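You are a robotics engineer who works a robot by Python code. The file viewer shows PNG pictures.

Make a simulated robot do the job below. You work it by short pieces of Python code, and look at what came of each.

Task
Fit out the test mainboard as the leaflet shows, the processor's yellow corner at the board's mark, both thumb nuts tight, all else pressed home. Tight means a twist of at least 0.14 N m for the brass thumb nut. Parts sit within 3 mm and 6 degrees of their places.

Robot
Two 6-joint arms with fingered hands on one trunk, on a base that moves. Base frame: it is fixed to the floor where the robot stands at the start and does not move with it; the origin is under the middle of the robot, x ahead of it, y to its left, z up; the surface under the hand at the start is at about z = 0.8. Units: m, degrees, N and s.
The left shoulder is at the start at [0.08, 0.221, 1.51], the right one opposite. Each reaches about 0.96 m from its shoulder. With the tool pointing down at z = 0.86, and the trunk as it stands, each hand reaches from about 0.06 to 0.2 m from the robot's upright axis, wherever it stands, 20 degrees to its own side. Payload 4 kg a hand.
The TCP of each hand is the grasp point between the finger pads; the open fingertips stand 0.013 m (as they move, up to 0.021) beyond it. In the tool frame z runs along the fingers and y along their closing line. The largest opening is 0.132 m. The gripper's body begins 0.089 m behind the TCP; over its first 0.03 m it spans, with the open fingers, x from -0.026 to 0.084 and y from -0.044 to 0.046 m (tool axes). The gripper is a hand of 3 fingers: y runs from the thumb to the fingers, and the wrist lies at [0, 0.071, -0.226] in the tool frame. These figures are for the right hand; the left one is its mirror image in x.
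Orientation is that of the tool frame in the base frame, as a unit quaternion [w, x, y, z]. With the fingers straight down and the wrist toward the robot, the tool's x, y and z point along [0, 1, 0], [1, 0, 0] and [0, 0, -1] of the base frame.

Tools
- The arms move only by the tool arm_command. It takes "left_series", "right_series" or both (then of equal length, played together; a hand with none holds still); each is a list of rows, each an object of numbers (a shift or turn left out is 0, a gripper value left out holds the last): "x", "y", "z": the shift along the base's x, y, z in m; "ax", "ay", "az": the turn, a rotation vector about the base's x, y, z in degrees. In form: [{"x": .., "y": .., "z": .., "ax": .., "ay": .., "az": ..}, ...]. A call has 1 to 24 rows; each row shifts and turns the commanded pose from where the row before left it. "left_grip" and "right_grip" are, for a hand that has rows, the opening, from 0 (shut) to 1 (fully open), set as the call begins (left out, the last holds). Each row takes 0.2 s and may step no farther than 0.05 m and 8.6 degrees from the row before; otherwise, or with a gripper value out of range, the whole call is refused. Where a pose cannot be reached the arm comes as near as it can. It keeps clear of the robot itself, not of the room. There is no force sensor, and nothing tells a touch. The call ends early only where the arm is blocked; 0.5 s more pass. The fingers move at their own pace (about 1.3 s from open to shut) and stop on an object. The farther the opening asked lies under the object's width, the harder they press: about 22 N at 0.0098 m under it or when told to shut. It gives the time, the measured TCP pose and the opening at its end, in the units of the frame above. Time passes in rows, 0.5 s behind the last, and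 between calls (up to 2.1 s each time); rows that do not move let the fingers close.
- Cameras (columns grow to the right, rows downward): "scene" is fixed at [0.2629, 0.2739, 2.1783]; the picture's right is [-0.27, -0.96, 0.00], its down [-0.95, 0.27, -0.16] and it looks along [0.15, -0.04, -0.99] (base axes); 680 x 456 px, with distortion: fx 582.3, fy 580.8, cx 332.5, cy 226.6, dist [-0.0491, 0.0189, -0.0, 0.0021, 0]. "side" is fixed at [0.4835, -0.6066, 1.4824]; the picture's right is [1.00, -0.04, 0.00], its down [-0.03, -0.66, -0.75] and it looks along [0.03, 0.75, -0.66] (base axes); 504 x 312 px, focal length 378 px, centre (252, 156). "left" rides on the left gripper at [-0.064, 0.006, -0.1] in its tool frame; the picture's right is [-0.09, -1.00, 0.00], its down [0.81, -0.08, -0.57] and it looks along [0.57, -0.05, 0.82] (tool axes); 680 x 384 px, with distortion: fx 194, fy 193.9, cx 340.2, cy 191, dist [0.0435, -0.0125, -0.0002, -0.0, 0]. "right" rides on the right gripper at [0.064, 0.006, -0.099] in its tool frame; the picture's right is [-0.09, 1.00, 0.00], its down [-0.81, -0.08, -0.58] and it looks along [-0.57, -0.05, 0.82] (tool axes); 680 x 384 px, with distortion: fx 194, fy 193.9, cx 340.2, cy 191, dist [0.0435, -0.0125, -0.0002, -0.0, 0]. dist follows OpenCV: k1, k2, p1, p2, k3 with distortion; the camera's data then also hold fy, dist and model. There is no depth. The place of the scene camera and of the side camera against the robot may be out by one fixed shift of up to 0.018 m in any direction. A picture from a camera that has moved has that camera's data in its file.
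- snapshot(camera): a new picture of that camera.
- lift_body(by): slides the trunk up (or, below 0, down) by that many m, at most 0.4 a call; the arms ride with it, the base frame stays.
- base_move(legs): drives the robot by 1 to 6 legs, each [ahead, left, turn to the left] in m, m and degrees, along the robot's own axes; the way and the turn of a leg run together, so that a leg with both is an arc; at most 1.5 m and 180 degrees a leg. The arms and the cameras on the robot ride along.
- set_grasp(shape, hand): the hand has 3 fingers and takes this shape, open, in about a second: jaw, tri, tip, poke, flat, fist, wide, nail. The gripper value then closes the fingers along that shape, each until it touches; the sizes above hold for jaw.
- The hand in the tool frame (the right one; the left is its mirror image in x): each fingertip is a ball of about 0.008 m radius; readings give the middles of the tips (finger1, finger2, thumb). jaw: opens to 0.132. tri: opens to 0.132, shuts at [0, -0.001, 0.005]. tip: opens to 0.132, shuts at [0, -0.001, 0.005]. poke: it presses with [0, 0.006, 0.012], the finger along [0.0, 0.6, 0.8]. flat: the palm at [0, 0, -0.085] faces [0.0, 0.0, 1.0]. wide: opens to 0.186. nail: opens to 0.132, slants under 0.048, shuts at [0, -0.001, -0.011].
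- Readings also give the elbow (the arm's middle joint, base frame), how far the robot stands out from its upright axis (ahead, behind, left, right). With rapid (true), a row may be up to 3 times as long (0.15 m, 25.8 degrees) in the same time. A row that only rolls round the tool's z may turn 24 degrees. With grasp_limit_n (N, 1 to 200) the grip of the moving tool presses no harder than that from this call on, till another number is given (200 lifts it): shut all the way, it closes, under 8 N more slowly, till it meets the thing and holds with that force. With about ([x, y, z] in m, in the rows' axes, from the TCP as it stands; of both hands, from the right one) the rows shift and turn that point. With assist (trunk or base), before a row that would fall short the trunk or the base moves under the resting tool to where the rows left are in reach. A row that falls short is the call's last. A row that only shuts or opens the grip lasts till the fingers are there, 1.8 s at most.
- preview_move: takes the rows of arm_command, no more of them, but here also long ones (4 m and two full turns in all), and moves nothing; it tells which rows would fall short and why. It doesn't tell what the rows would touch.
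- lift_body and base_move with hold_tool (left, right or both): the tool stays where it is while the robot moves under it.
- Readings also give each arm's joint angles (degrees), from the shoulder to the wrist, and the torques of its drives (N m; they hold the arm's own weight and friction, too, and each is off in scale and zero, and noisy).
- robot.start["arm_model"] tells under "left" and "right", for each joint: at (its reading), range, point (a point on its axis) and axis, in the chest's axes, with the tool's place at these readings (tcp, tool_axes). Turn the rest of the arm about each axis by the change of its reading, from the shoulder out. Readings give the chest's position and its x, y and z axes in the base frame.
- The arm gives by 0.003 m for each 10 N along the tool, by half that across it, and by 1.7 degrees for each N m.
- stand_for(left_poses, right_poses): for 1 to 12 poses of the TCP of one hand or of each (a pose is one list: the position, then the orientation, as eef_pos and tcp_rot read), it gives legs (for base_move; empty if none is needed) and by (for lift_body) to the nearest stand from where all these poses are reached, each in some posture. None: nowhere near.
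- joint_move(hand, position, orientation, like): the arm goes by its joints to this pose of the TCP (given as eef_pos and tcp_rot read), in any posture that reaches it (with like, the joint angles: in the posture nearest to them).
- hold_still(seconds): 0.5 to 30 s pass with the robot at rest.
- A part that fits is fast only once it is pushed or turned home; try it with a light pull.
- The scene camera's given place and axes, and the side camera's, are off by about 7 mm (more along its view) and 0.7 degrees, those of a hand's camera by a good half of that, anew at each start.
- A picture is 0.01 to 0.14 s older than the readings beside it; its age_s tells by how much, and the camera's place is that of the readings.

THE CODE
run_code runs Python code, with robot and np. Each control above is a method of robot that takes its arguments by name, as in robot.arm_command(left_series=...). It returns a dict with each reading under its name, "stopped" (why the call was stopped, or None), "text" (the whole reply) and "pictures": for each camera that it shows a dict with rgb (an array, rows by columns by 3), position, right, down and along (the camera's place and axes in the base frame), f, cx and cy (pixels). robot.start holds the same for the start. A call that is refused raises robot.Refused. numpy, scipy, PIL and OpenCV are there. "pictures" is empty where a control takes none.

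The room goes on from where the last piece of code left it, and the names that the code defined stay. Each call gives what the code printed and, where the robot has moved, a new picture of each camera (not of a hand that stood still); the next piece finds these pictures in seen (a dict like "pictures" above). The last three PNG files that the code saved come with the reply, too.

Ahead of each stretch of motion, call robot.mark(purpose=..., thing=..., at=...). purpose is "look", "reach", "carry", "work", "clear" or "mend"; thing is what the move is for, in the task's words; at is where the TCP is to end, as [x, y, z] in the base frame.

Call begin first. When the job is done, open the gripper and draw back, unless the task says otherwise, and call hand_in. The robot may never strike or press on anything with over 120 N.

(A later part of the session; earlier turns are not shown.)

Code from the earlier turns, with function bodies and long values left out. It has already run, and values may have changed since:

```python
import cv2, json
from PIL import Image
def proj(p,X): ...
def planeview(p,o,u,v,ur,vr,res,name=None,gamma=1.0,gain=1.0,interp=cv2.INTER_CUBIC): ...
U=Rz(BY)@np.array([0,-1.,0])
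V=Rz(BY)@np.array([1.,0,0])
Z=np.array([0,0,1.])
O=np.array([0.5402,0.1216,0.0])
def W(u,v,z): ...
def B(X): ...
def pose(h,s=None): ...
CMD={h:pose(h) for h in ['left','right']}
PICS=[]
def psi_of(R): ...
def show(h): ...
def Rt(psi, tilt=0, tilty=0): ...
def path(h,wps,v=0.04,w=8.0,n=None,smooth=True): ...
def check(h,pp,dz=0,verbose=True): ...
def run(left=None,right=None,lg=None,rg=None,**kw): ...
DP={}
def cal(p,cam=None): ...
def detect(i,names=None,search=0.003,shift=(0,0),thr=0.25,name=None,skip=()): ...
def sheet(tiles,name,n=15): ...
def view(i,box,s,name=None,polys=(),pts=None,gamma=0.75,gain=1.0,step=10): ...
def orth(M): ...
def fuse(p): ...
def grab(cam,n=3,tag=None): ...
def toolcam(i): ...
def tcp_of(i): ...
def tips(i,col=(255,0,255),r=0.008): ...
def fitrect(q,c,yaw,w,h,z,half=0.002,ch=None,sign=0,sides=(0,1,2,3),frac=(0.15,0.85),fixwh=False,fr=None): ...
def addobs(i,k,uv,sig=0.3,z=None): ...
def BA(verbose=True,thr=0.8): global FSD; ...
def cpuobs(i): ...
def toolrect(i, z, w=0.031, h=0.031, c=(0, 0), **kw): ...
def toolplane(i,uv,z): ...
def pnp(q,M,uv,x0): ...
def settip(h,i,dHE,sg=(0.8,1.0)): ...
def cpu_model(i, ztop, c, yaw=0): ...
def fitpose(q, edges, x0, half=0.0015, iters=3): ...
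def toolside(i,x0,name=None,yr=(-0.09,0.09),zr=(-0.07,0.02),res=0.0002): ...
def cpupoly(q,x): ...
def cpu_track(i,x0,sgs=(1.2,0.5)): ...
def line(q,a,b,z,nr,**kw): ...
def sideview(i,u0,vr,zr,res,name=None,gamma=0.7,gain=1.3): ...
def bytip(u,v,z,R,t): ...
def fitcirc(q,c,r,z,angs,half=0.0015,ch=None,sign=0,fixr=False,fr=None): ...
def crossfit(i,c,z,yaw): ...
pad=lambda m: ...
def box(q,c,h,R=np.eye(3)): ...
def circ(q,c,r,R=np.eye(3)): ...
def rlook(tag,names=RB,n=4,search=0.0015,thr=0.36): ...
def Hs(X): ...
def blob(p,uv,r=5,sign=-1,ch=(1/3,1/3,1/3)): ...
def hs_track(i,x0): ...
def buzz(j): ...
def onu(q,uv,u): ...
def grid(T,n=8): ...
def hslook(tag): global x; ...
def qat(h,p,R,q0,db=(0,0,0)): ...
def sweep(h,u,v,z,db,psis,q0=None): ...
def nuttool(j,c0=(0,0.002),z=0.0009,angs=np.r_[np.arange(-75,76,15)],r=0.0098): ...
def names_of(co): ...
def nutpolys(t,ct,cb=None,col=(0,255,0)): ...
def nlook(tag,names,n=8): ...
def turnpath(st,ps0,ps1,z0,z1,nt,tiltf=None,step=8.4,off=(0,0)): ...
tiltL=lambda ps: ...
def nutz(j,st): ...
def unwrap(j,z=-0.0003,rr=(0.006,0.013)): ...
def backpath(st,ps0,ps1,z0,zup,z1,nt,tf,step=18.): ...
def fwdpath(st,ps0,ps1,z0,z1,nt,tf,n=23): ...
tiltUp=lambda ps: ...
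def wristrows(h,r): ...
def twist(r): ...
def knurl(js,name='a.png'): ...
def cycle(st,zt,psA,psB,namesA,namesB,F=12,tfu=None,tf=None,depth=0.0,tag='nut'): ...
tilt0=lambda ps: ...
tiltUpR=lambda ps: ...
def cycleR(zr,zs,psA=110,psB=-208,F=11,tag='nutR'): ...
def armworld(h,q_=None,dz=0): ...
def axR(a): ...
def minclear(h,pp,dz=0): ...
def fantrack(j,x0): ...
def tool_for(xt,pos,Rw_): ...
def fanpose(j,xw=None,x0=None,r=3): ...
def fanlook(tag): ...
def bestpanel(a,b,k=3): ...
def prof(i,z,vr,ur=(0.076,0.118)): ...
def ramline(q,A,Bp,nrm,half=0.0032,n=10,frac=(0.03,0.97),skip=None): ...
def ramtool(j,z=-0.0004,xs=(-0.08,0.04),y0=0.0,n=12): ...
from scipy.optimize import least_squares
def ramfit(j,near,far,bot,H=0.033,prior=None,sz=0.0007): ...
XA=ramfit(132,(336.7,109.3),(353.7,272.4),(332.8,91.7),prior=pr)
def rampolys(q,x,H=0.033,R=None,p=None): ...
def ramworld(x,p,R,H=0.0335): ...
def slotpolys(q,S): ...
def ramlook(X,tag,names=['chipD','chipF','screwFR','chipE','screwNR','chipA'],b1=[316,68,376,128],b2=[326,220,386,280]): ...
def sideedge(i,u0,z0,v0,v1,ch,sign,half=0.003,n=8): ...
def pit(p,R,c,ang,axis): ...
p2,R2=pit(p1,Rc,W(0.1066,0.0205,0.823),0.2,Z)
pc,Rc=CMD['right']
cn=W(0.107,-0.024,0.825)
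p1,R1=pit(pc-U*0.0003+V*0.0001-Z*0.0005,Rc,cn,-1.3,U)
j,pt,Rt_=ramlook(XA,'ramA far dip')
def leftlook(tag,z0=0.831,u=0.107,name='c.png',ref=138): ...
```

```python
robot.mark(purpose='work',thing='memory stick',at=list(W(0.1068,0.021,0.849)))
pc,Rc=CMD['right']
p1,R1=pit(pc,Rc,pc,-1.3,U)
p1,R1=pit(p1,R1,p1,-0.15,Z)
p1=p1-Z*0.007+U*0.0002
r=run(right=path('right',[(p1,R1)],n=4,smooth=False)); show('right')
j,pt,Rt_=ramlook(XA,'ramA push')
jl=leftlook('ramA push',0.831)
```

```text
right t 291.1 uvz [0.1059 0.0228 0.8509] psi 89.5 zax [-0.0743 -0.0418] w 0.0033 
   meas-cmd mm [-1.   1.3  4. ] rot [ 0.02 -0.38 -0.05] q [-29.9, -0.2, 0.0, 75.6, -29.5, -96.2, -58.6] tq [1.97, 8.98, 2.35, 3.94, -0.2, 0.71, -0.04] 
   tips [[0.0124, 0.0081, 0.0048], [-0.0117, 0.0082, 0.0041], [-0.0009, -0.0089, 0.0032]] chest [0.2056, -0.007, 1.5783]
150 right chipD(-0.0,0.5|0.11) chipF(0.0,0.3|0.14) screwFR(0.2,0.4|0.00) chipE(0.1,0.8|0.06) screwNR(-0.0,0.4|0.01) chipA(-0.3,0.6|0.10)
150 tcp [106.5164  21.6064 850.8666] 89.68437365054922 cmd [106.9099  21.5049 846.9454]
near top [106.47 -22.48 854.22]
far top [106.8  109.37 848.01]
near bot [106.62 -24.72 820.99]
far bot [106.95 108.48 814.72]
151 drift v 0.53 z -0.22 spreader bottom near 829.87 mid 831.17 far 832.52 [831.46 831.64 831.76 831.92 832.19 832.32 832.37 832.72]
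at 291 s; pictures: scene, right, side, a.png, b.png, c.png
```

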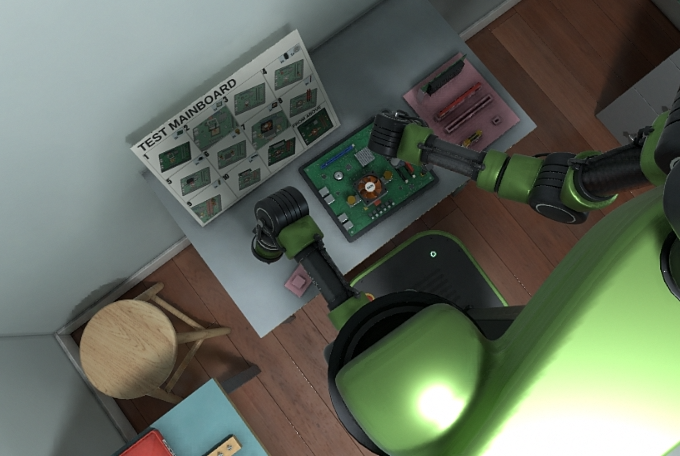

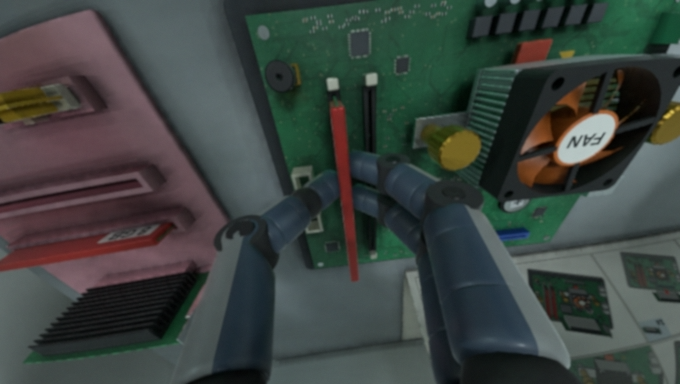

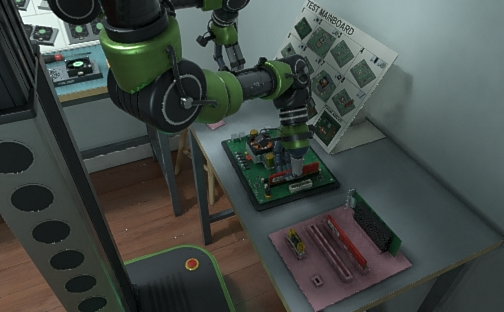

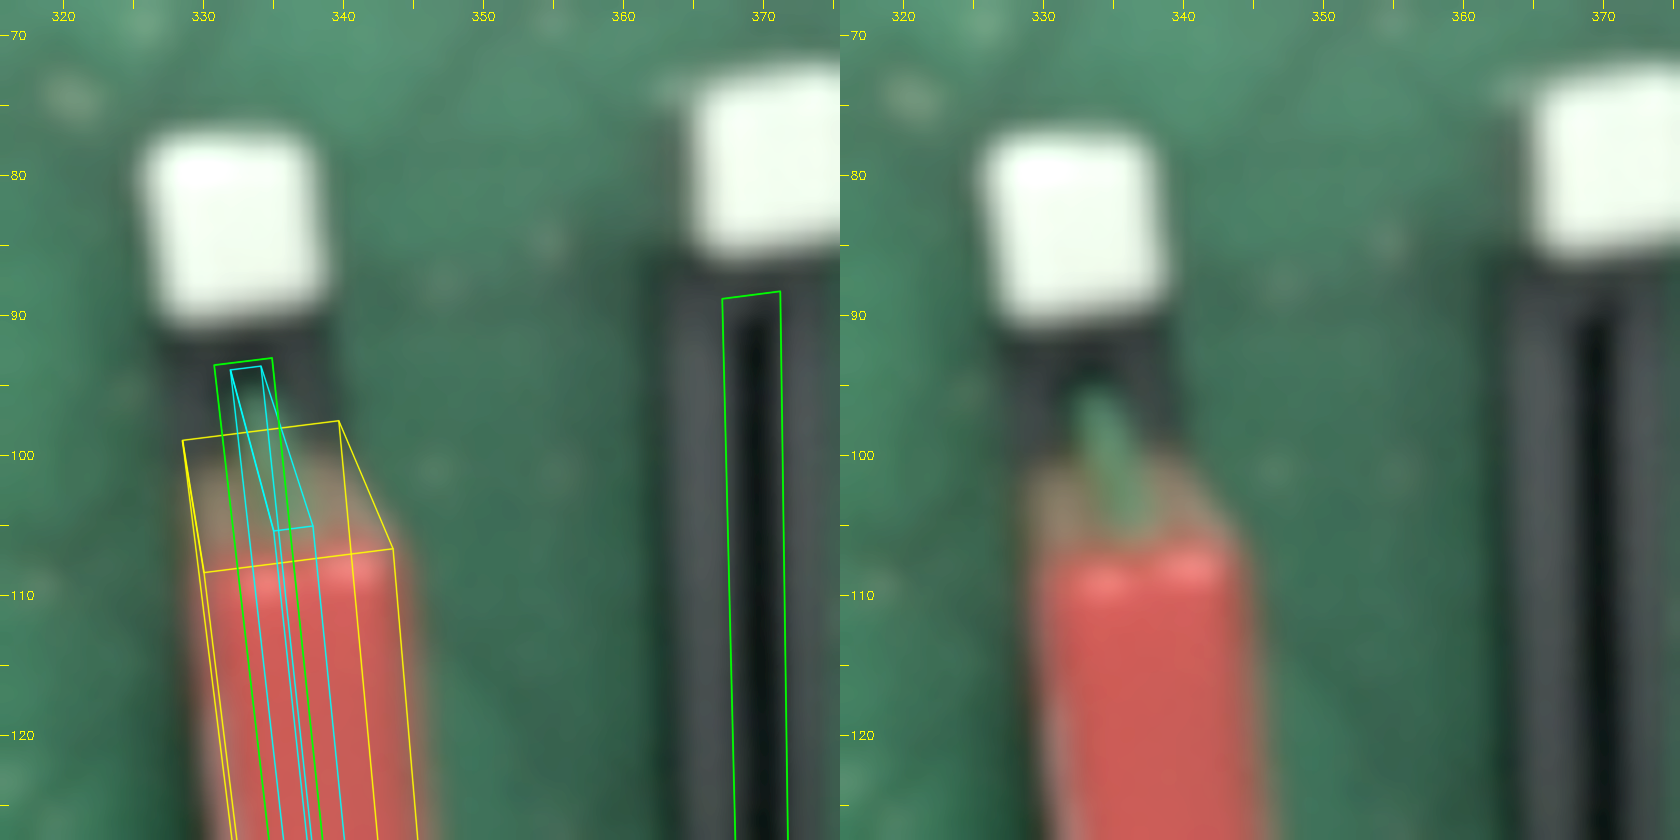

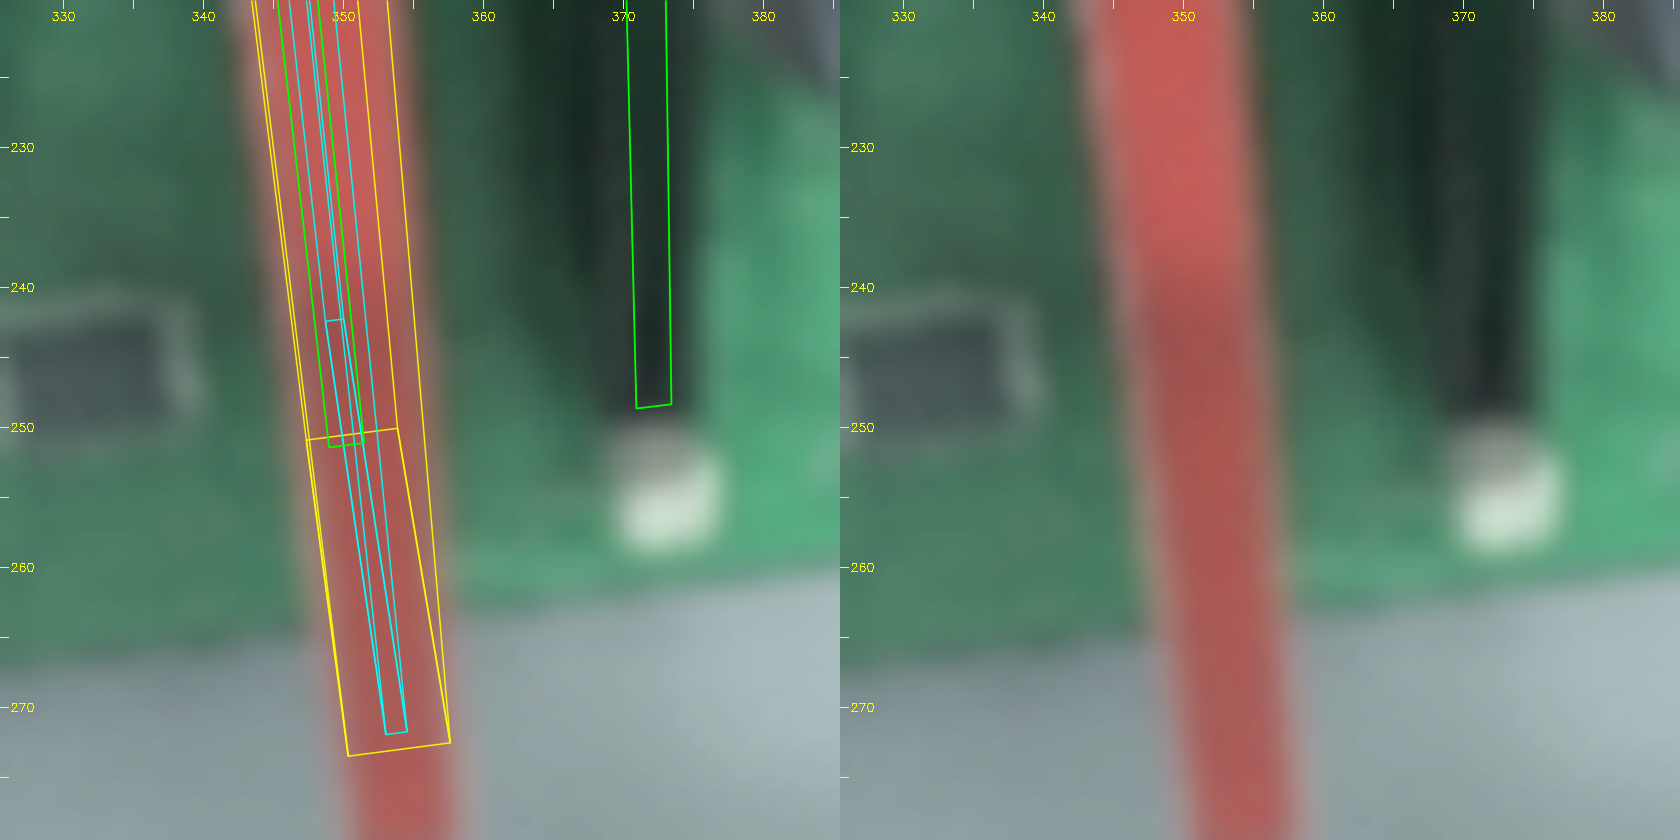

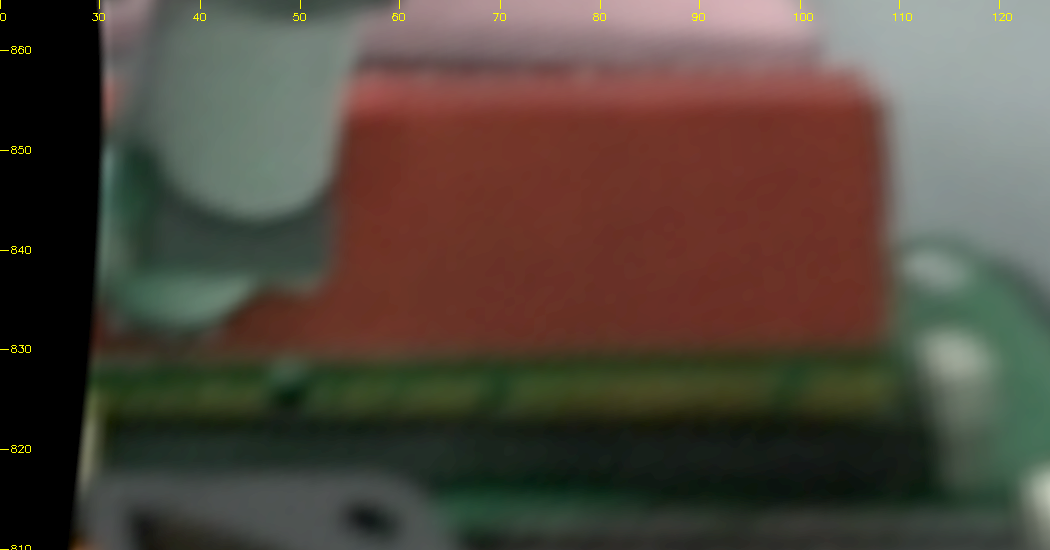

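```python
pc,Rc=CMD['right']
RP=Rt(89.77,4)
VT=np.array([0,-0.0005,0.0044])
ph=bytip(0.1071,0.049,0.8655,RP,VT)
robot.mark(purpose='reach',thing='memory stick',at=list(ph))
p1=pc+Z*0.0034
pp=[(p1,Rc),(p1,Rc)]
CMDs=CMD['right']; CMD['right']=(p1,Rc)
pp+=path('right',[(bytip(0.1071,0.030,0.858,RP,VT),RP),(ph,RP)],v=0.011)
CMD['right']=CMDs
check('right',pp)
r=run(right=pp,rg=0.12); show('right')
j=grab('right',n=6,tag='ramA released'); T=detect(j,['chipD','chipF','screwFR','chipE','screwNR','chipA'],search=0.002,thr=0.36); sheet(T,'c.png')
BA(False); pt,Rt_=tcp_of(j); print(j,'tcp',B(pt)*1e3,psi_of(Rt_),'cmd',B(CMD['right'][0])*1e3)
def ramtop(j,u,z,v0=-0.02,v1=0.104,n=12):
    e1,e2=ramline(cal(j),W(u,v0,z),W(u,v1,z),U,n=n,frac=(0,1)); m=np.array([B(x) for x in (e1+e2)/2])*1e3
    print(j,'v',np.round(m[:,1]),'\n  u',np.round(m[:,0],2),'\n  w',np.round((e1-e2)@U*1e3,1)); return m
m=ramtop(j,0.107,0.854,0.01,0.104)
view(j,np.array([240,20,440,280]),4,'a.png',step=20,gain=1.3)
jl=leftlook('ramA released',0.831,name='b.png')
```

```text
right n 7 ok min [-30.  -1.  75. -31. -97. -60.] max [-29.   1.  78. -29. -96. -58.] end [-29.   1.  77. -31. -97. -60.] e 0.0000
right t 293.0 uvz [0.109  0.0497 0.8691] psi 90.0 zax [-0.0693 -0.0023] w 0.0164 
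   meas-cmd mm [ 2.1  0.7 -0.8] rot [-0.07  0.12  0.21] q [-28.7, 1.1, 0.0, 77.6, -31.3, -96.9, -60.1] tq [2.1, 12.35, 2.03, 7.13, -0.69, -0.5, -0.25] 
   tips [[0.0122, 0.0159, 0.0057], [-0.0117, 0.0159, 0.0064], [0.0006, -0.0168, 0.0035]] chest [0.2065, -0.0074, 1.5799]
152 right screwFR(1.8,0.2|0.00) chipE(1.8,0.4|0.24) chipA(1.5,0.3|0.12)
152 tcp [107.6416  49.2485 869.7472] 90.01691593507553 cmd [106.9081  49.0008 869.9242]
152 v [ 10.  19.  27.  36.  44.  53.  61.  70.  78.  87.  95. 104.] 
  u [106.94 106.93 107.02 107.04 106.99 107.05 107.07 107.04 107.1  107.15 107.17 107.23] 
  w [6.7 6.7 6.8 6.8 7.  6.9 6.9 6.9 7.  7.1 7.  6.8]
153 drift v 0.12 z -0.27 spreader bottom near 829.62 mid 831.08 far 832.58 [831.4  831.64 831.68 831.89 832.23 832.25 832.46 832.78]
at 293 s; pictures: scene, right, side, c.png, a.png, b.png
```

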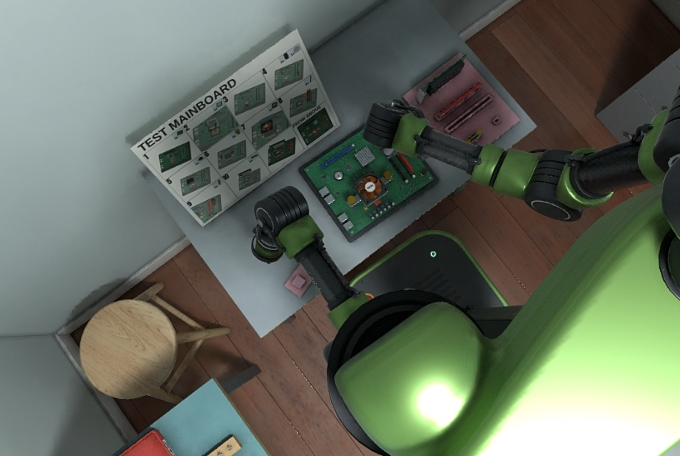

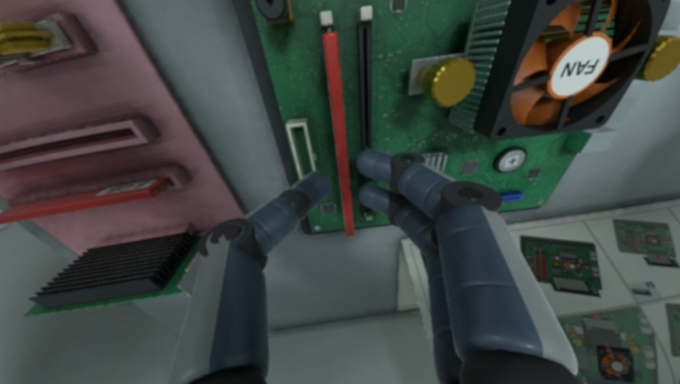

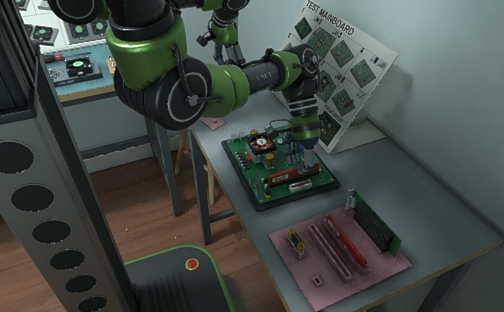

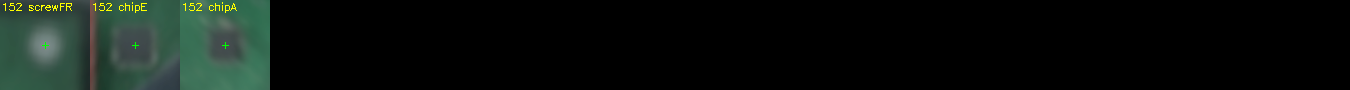

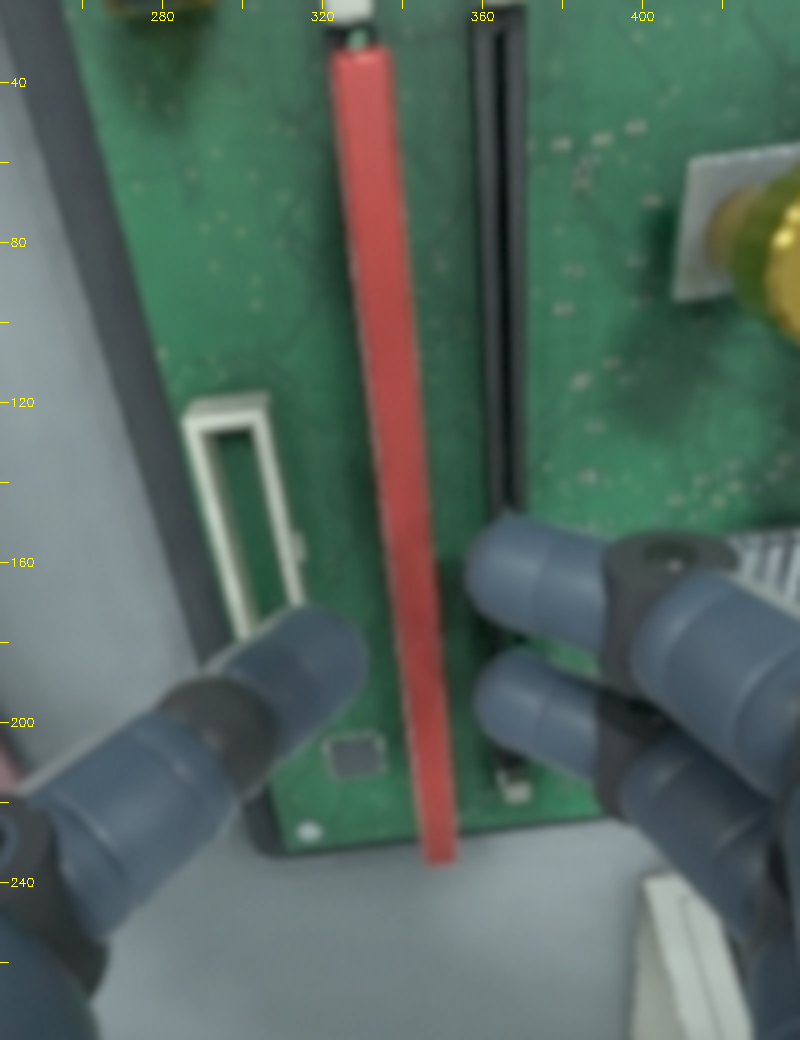

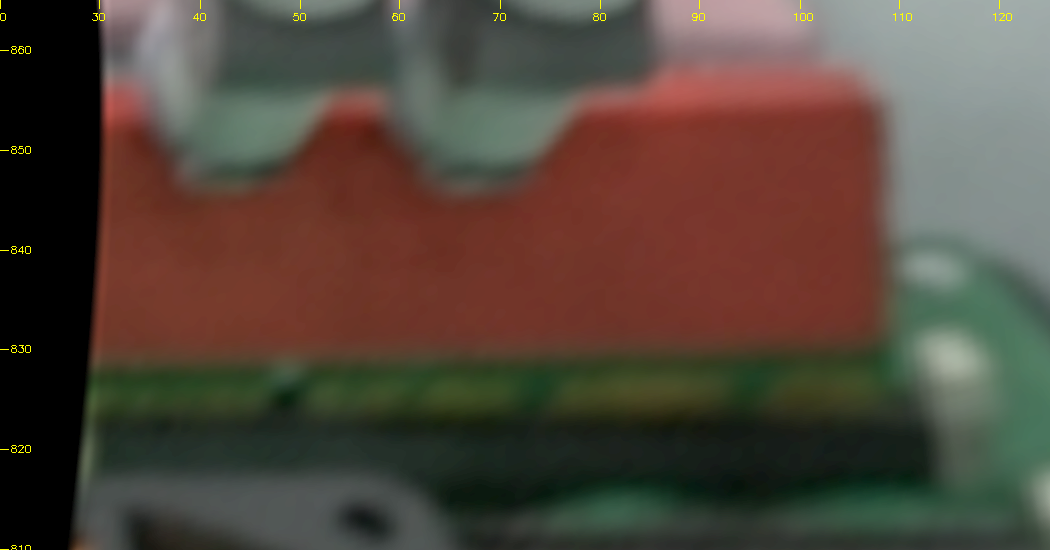

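```python
CMD['right']=(pt,Rt_)
p1=bytip(0.1070,0.049,0.8645,RP,VT); p2=bytip(0.1070,0.049,0.8525,RP,VT)
robot.mark(purpose='work',thing='memory stick',at=list(p2))
pp=[(p1,RP),(p1,RP)]+[(p1+(p2-p1)*t,RP) for t in (0.25,0.5,0.75,1)]
r=run(right=pp,rg=0.0,grasp_limit_n=200); show('right')
def rightlook(tag,u=0.107,z=0.852,bx=[240,20,440,280]):
    j=grab('right',n=6,tag=tag); T=detect(j,['chipD','chipF','screwFR','chipE','screwNR','chipA'],search=0.0025,thr=0.3); sheet(T,'c.png')
    BA(False); pt,Rt_=tcp_of(j); print(j,'tcp',B(pt)*1e3,psi_of(Rt_),'cmd',B(CMD['right'][0])*1e3)
    view(j,np.array(bx),4,'a.png',step=20,gain=1.3)
    return j,pt,Rt_
j,pt,Rt_=rightlook('ramA press1'); m=ramtop(j,0.107,0.852,0.01,0.104)
jl=leftlook('ramA press1',0.829,name='b.png')
```

```text
right t 294.8 uvz [0.1052 0.0509 0.8622] psi 89.4 zax [-0.0703  0.0043] w 0.0001 
   meas-cmd mm [-1.6  1.9  5.3] rot [ 0.1  -0.18 -0.39] q [-28.8, 1.7, 0.0, 75.6, -31.0, -95.6, -58.6] tq [2.27, 2.57, 2.57, 1.91, 0.08, -0.11, -0.19] 
   tips [[0.0119, 0.0048, 0.0047], [-0.0114, 0.0048, 0.0045], [0.0001, -0.0058, 0.0038]] chest [0.2054, -0.0067, 1.578]
154 right screwFR(1.1,-0.5|0.00) chipE!(3.4,-0.2|0.16) chipA(2.2,-0.2|0.07)
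154 tcp [104.6411  50.1064 863.21  ] 89.56948522710258 cmd [106.8081  49.0008 856.9242]
154 v [ 10.  19.  27.  36.  44.  53.  61.  70.  78.  87.  95. 104.] 
  u [105.42 105.45 105.56 106.51 107.66 106.08 106.16 107.15 105.96 105.92 105.94 105.94] 
  w [6.5 6.5 6.7 5.7 4.6 4.6 4.7 4.1 6.5 6.9 6.8 6.5]
155 drift v 0.54 z 0.39 spreader bottom near 829.66 mid 827.84 far 826.07 [827.6  827.42 827.31 827.06 826.83 826.81 826.55 826.51]
at 295 s; pictures: scene, right, side, c.png, a.png, b.png
```

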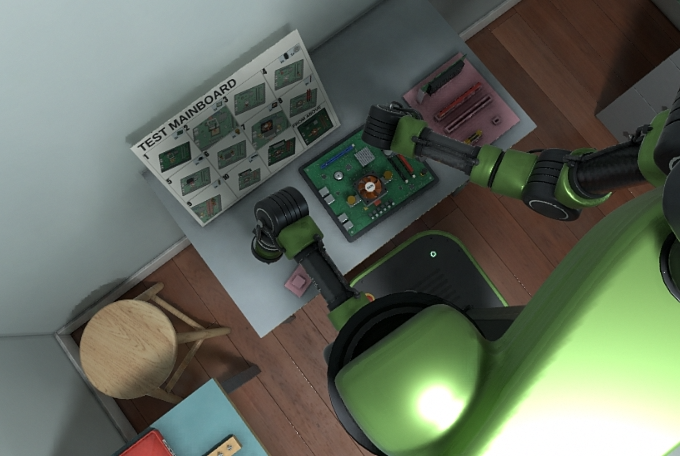

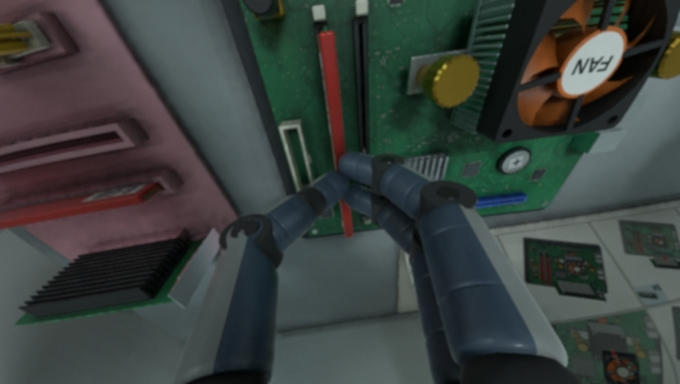

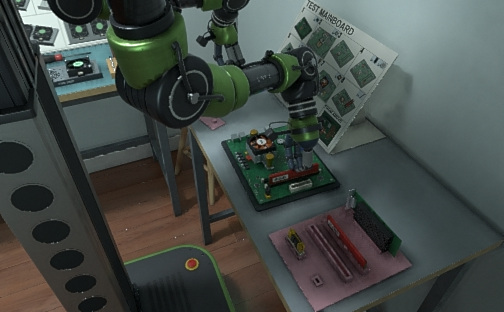

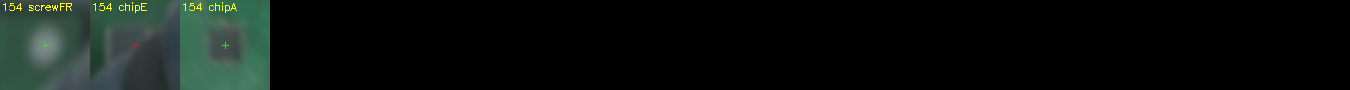

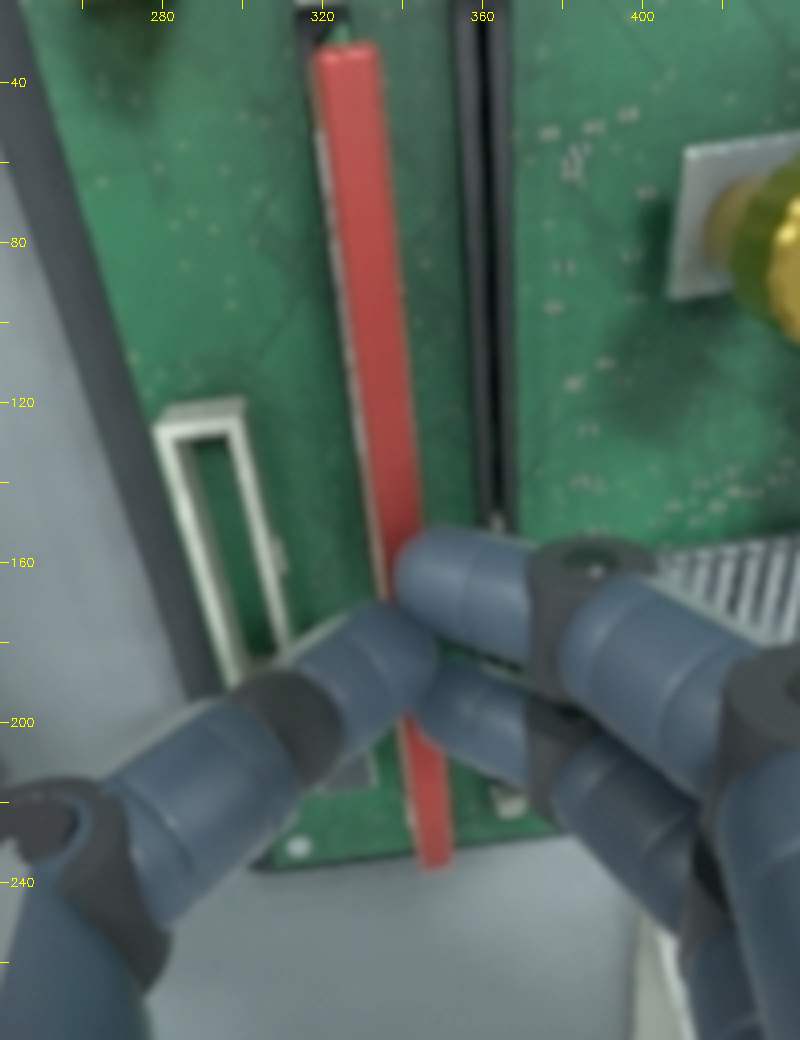

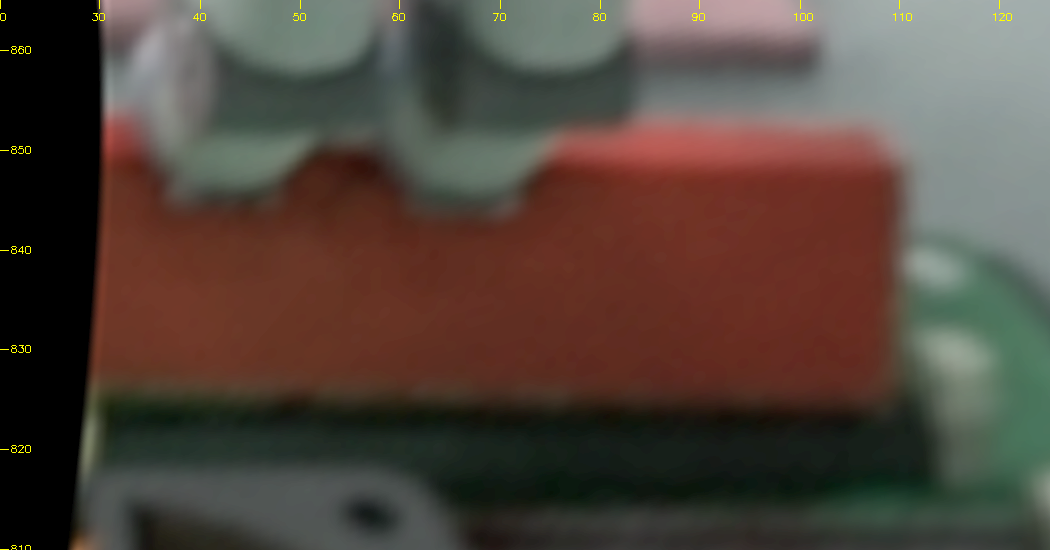

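```python
pc,Rc=CMD['right']
pa=W(0.1063,0.047,0.8675); pb=W(0.1066,0.004,0.8680); pd=W(0.1080,0.001,0.8555)
robot.mark(purpose='work',thing='memory stick',at=list(pd))
pp=[(pc+Z*0.006,RP),(pa,RP)]+[(pa+(pb-pa)*t,RP) for t in (0.3,0.7,1)]+[(W(0.1066,0.002,0.8655),RP)]
pq=pp[-1][0]
pp+=[(pq+(pd-pq)*t,RP) for t in (0.33,0.66,1)]
check('right',pp)
r=run(right=pp); show('right')
j,pt,Rt_=rightlook('ramA press2',bx=[240,60,440,300]); m=ramtop(j,0.107,0.850,0.03,0.104)
jl=leftlook('ramA press2',0.827,name='b.png')
```

```text
right n 9 ok min [-33.  -5.  76. -31. -99. -60.] max [-29.   2.  84. -30. -96. -56.] end [-32.  -5.  81. -30. -97. -56.] e 0.0000
right t 297.2 uvz [0.1052 0.001  0.8622] psi 89.6 zax [-0.0719  0.0065] w 0.0001 
   meas-cmd mm [-2.8  0.   6.7] rot [ 0.23 -0.29 -0.15] q [-32.8, -4.9, 0.0, 82.8, -29.9, -97.9, -55.5] tq [2.44, -0.55, 2.28, 0.89, 0.12, 0.18, -0.16] 
   tips [[0.0119, 0.0006, 0.0033], [-0.0124, 0.0011, 0.0028], [-0.0005, -0.0021, 0.0007]] chest [0.2049, -0.0069, 1.5781]
156 right chipD(0.1,0.1|0.25) chipF(0.2,0.2|0.20) screwFR(0.0,-0.4|0.00) chipE(-0.0,0.1|0.07) screwNR(0.1,0.1|0.02) chipA(0.3,0.5|0.17)
156 tcp [105.3766   1.0714 862.559 ] 89.6377815465766 cmd [108.    1.  855.5]
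156 v [ 30.  37.  43.  50.  57.  64.  70.  77.  84.  91.  97. 104.] 
  u [108.4  108.21 108.16 108.13 108.17 108.16 108.13 108.12 108.18 108.18 108.21 108.22] 
  w [6.5 6.6 6.7 6.8 6.7 6.7 6.8 6.7 6.6 6.5 6.4 6.3]
157 drift v 0.87 z 0.32 spreader bottom near 826.22 mid 826.22 far 826.26 [826.28 826.3  826.39 826.32 826.34 826.47 826.4  826.55]
at 297 s; pictures: scene, right, side, c.png, a.png, b.png
```

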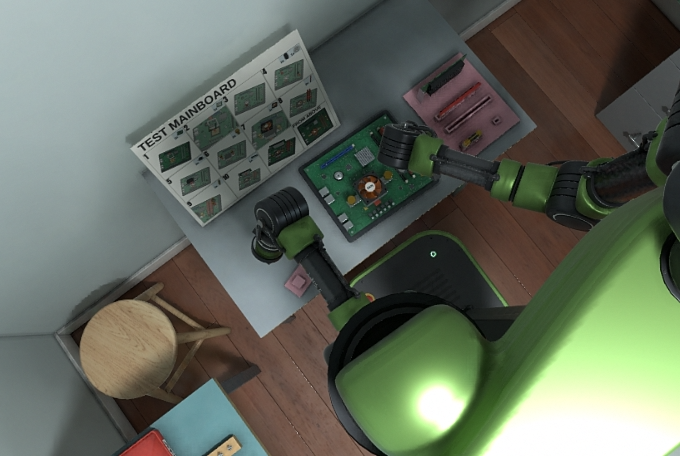

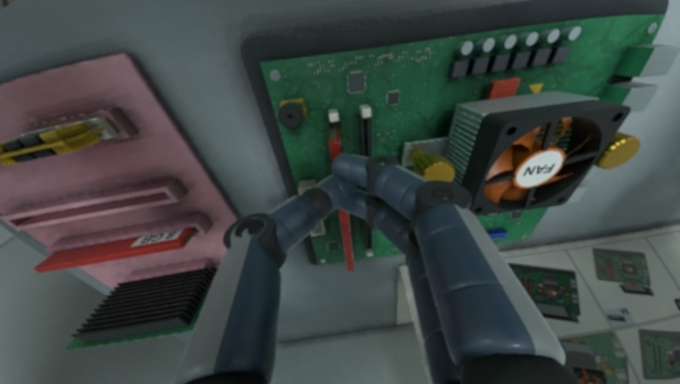

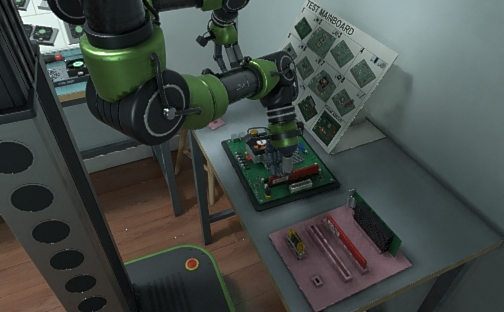

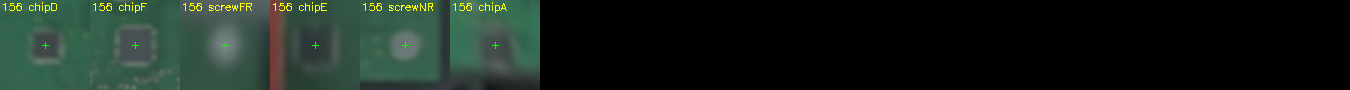

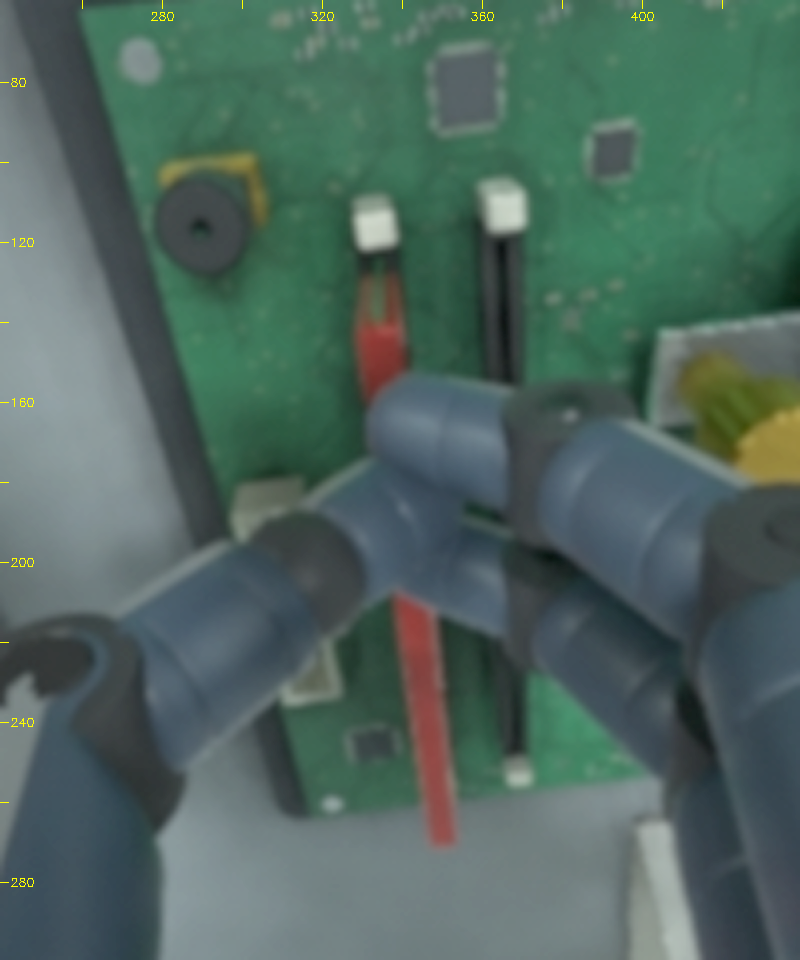

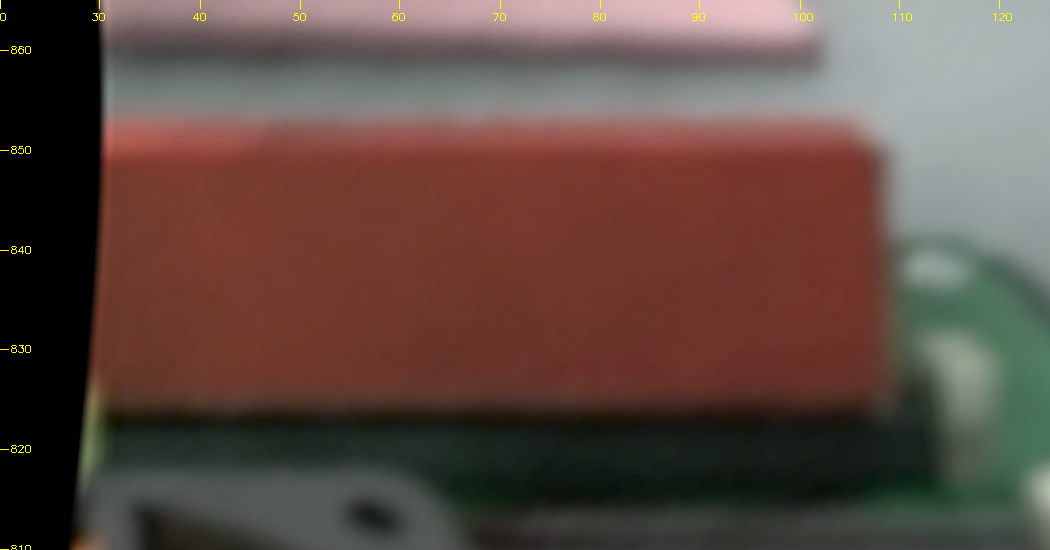

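```python
q=toolcam(132)
a=view(132,np.array([280,135,440,240]),10,'a.png',step=10,gain=1.5,polys=tips(132))
# look for pictures that saw a hand along its x axis
for p in PICS:
    if p['cam'] in('left','right'):
        o='left' if p['cam']=='right' else 'right'
        pp_,R_=pose(o,p['st']); qq=cal(p['id']); d=pp_-qq['position']; uv=proj(qq,pp_)
        if 20<uv[0]<660 and 20<uv[1]<364 and d@qq['along']>0 and abs(R_[:,0]@d)/np.linalg.norm(d)>0.8:
            print(p['id'],p['cam'],p['tag'],np.round(uv),round(np.linalg.norm(d),3),np.round(R_.T@d/np.linalg.norm(d),2),p['st'][o+'_width'])
```

```text
58 left buzzer side2 [ 31. 148.] 0.27 [-0.86  0.13  0.5 ] 0.0039
62 left buzzer side4 [ 30. 184.] 0.266 [-0.87  0.19  0.46] 0.0193
64 left buzzer side5 [ 29. 181.] 0.267 [-0.87  0.18  0.46] 0.0196
96 left nut1 over stud [600. 330.] 0.291 [-0.97 -0.15  0.21] 0.0185
97 left nut1 on stud [608. 341.] 0.289 [-0.97 -0.15  0.19] 0.0185
at 297 s; pictures: a.png
```

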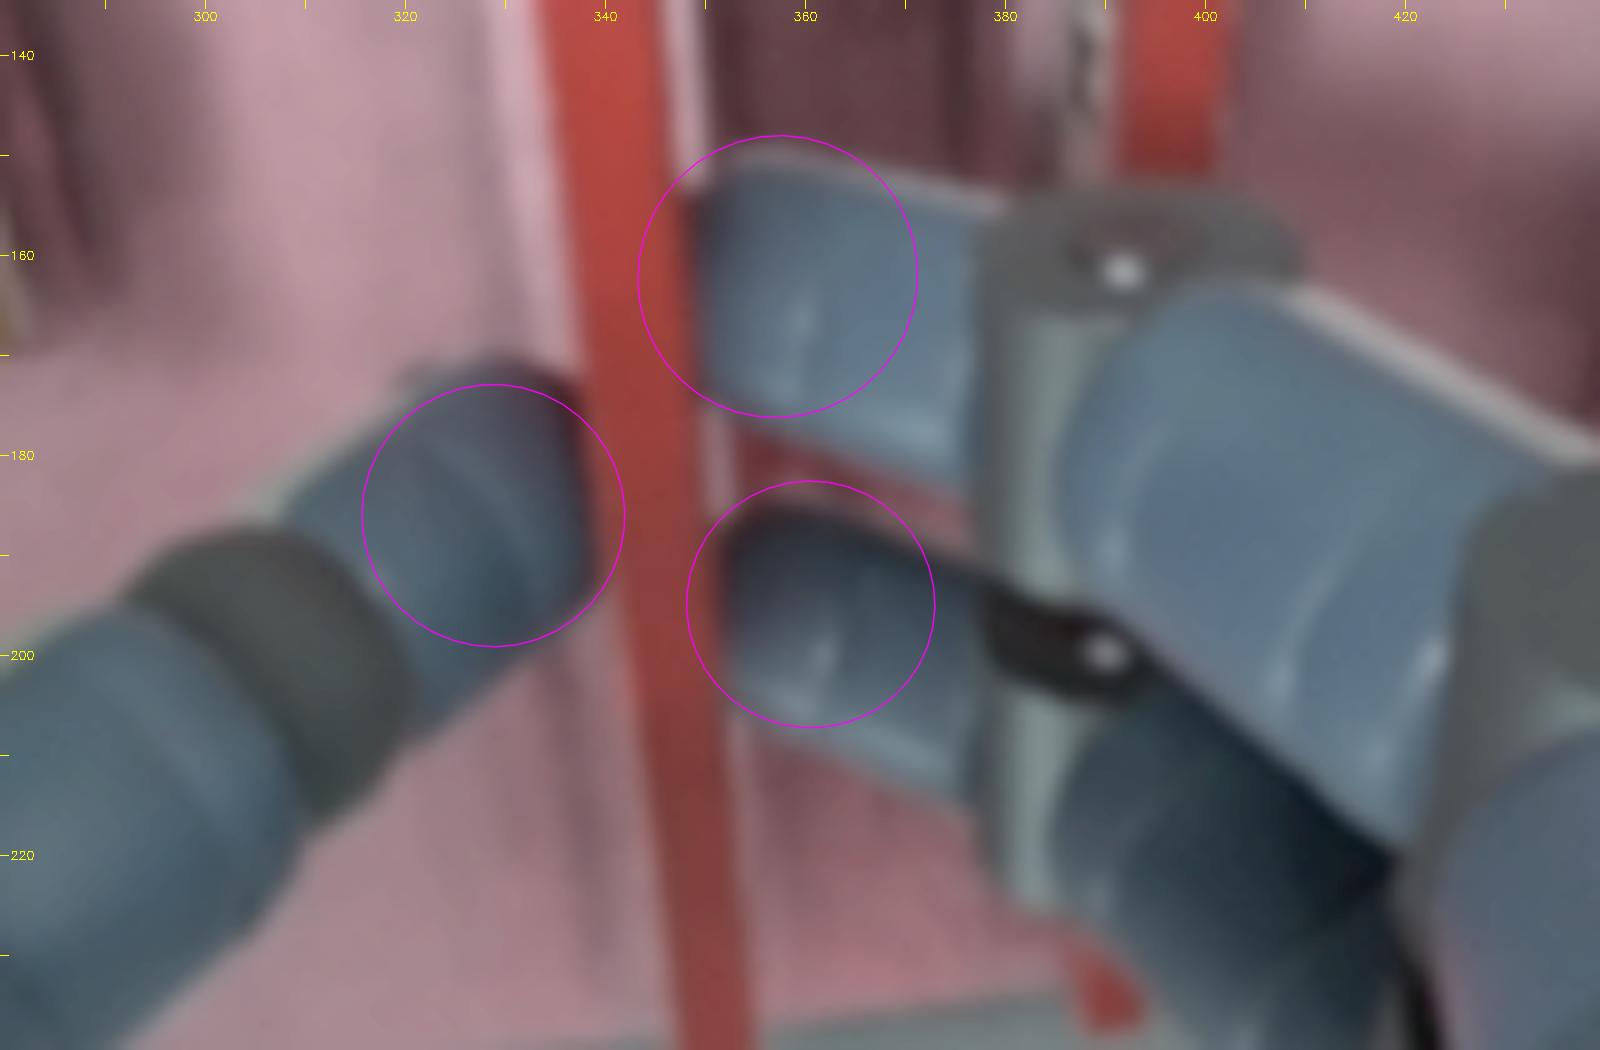

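```python
def handside(i,o='right',x=0.0):
    p=PICS[i]; pp_,R_=pose(o,p['st'])
    im=planeview(cal(i),pp_+R_[:,0]*x,R_[:,1],-R_[:,2],(-0.07,0.07),(-0.025,0.07),0.00016,None,0.7,1.4).copy()
    for y in range(-70,71,10):
        X=int((y+70)/0.16); cv2.line(im,(X,0),(X,im.shape[0]),(255,255,0),1) if y==0 else cv2.line(im,(X,0),(X,8),(255,255,0),1); cv2.putText(im,str(y),(X-8,20),0,0.35,(255,255,0),1)
    for z in range(-20,71,10):
        Y=int((70-z)/0.16); cv2.line(im,(0,Y),(8,Y),(255,255,0),1); cv2.putText(im,str(z),(10,Y+3),0,0.35,(255,255,0),1)
    for t in p['st'][o+'_fingertips']:
        cv2.circle(im,(int((t[1]*1e3+70)/0.16),int((70+t[2]*1e3)/0.16)),50,(255,0,255),1)
    return im
Image.fromarray(np.vstack([np.hstack([handside(58),handside(62)]),np.hstack([handside(96),handside(97)])])).save('a.png')
q=toolcam(132)
def f(x): return (proj(q,np.array([[x[0],x[1],x[2]],[x[0]-0.024,x[1],x[2]]]))-np.array([[391.7,161.6],[390,199.8]])).ravel()
s=least_squares(f,[0.021,0.025,-0.015]); print(s.x*1e3,s.fun)
print(toolplane(132,np.array([305,201.]),-0.015)*1e3,toolplane(132,np.array([305,201.]),-0.02)*1e3)
```

```text
[18.0793 24.7993 -8.7714] [ 0.2584  0.0158 -0.2955 -0.0168]
[  2.7565 -21.2399 -15.    ] [  6.5283 -19.7125 -20.    ]
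at 297 s; pictures: a.png
```

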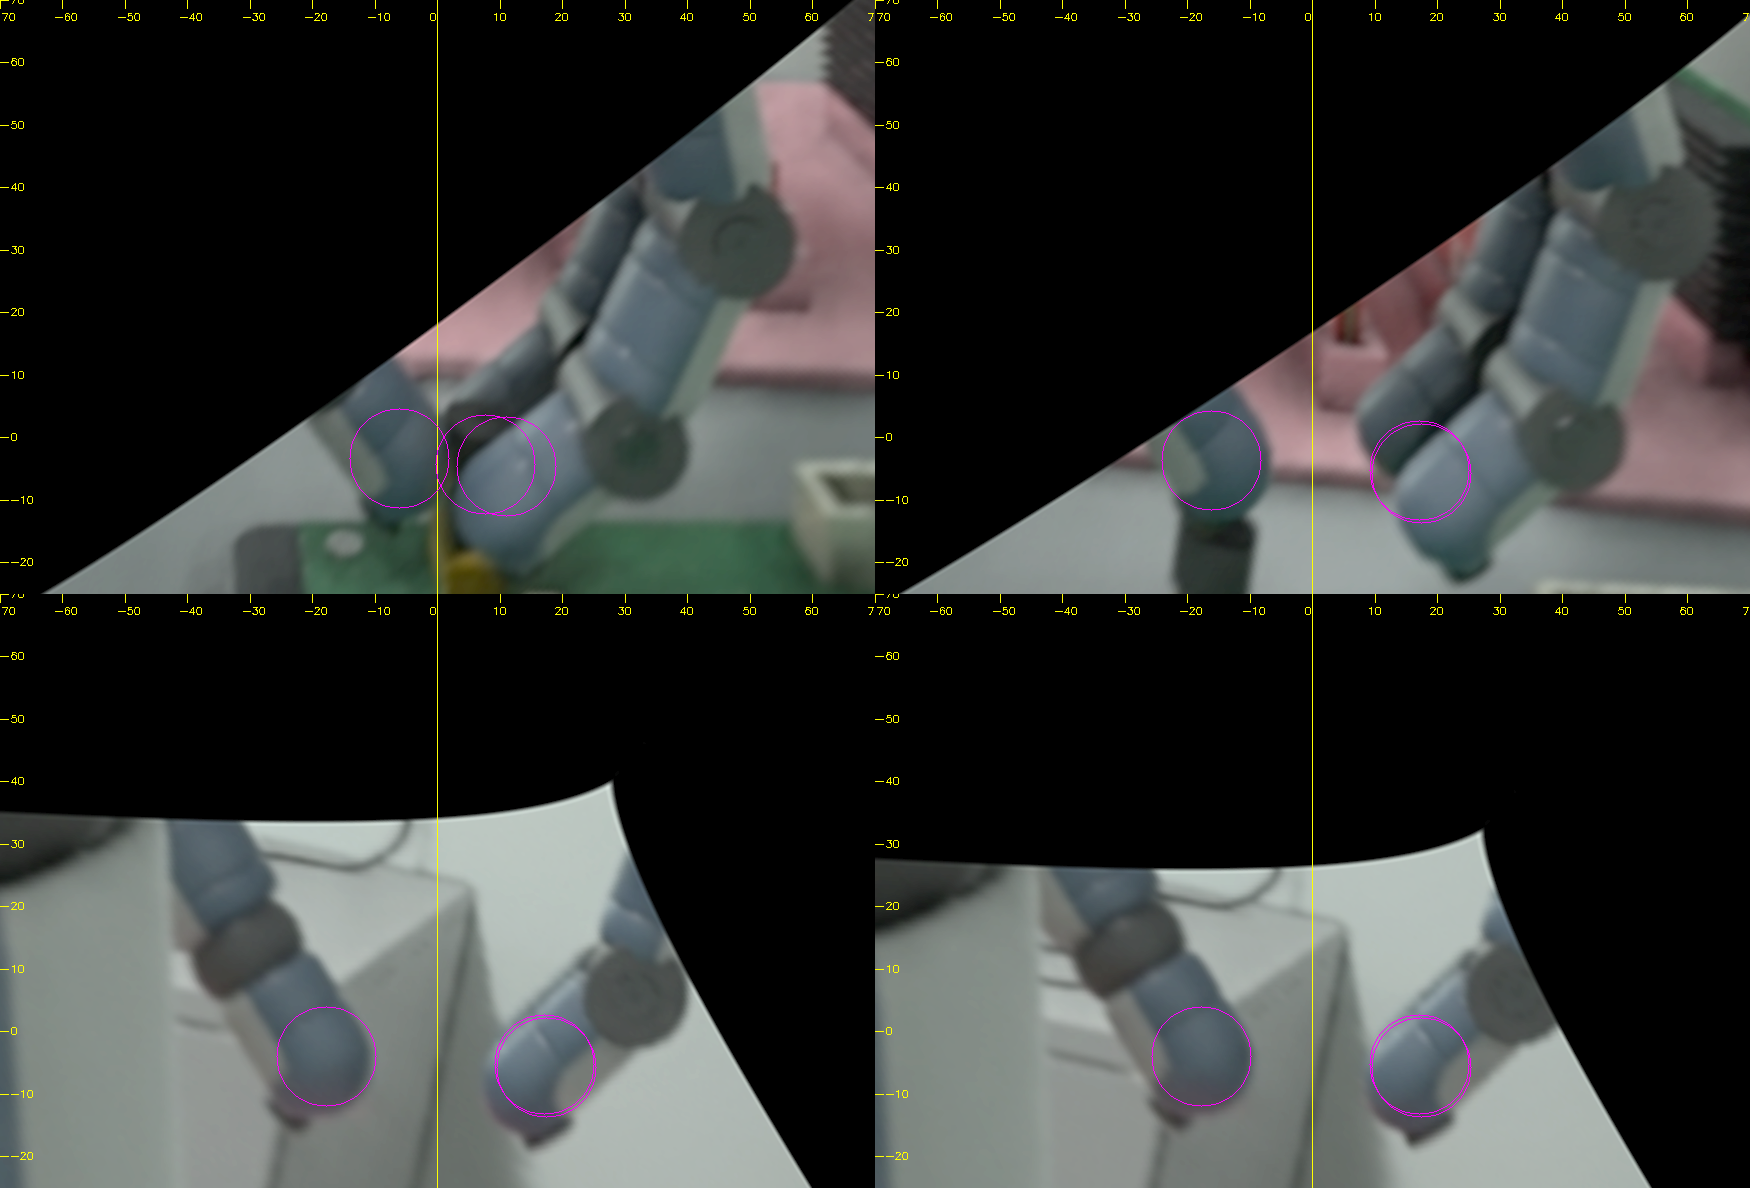

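```python
view(132,np.array([420,30,660,260]),5,'a.png',step=20,gain=1.6,gamma=0.6)
view(133,np.array([0,160,240,350]),6,'b.png',step=20,gain=1.6,gamma=0.6)
view(152,np.array([0,130,240,330]),6,'c.png',step=20,gain=1.6,gamma=0.6)
```

```text
at 297 s; pictures: a.png, b.png, c.png
```

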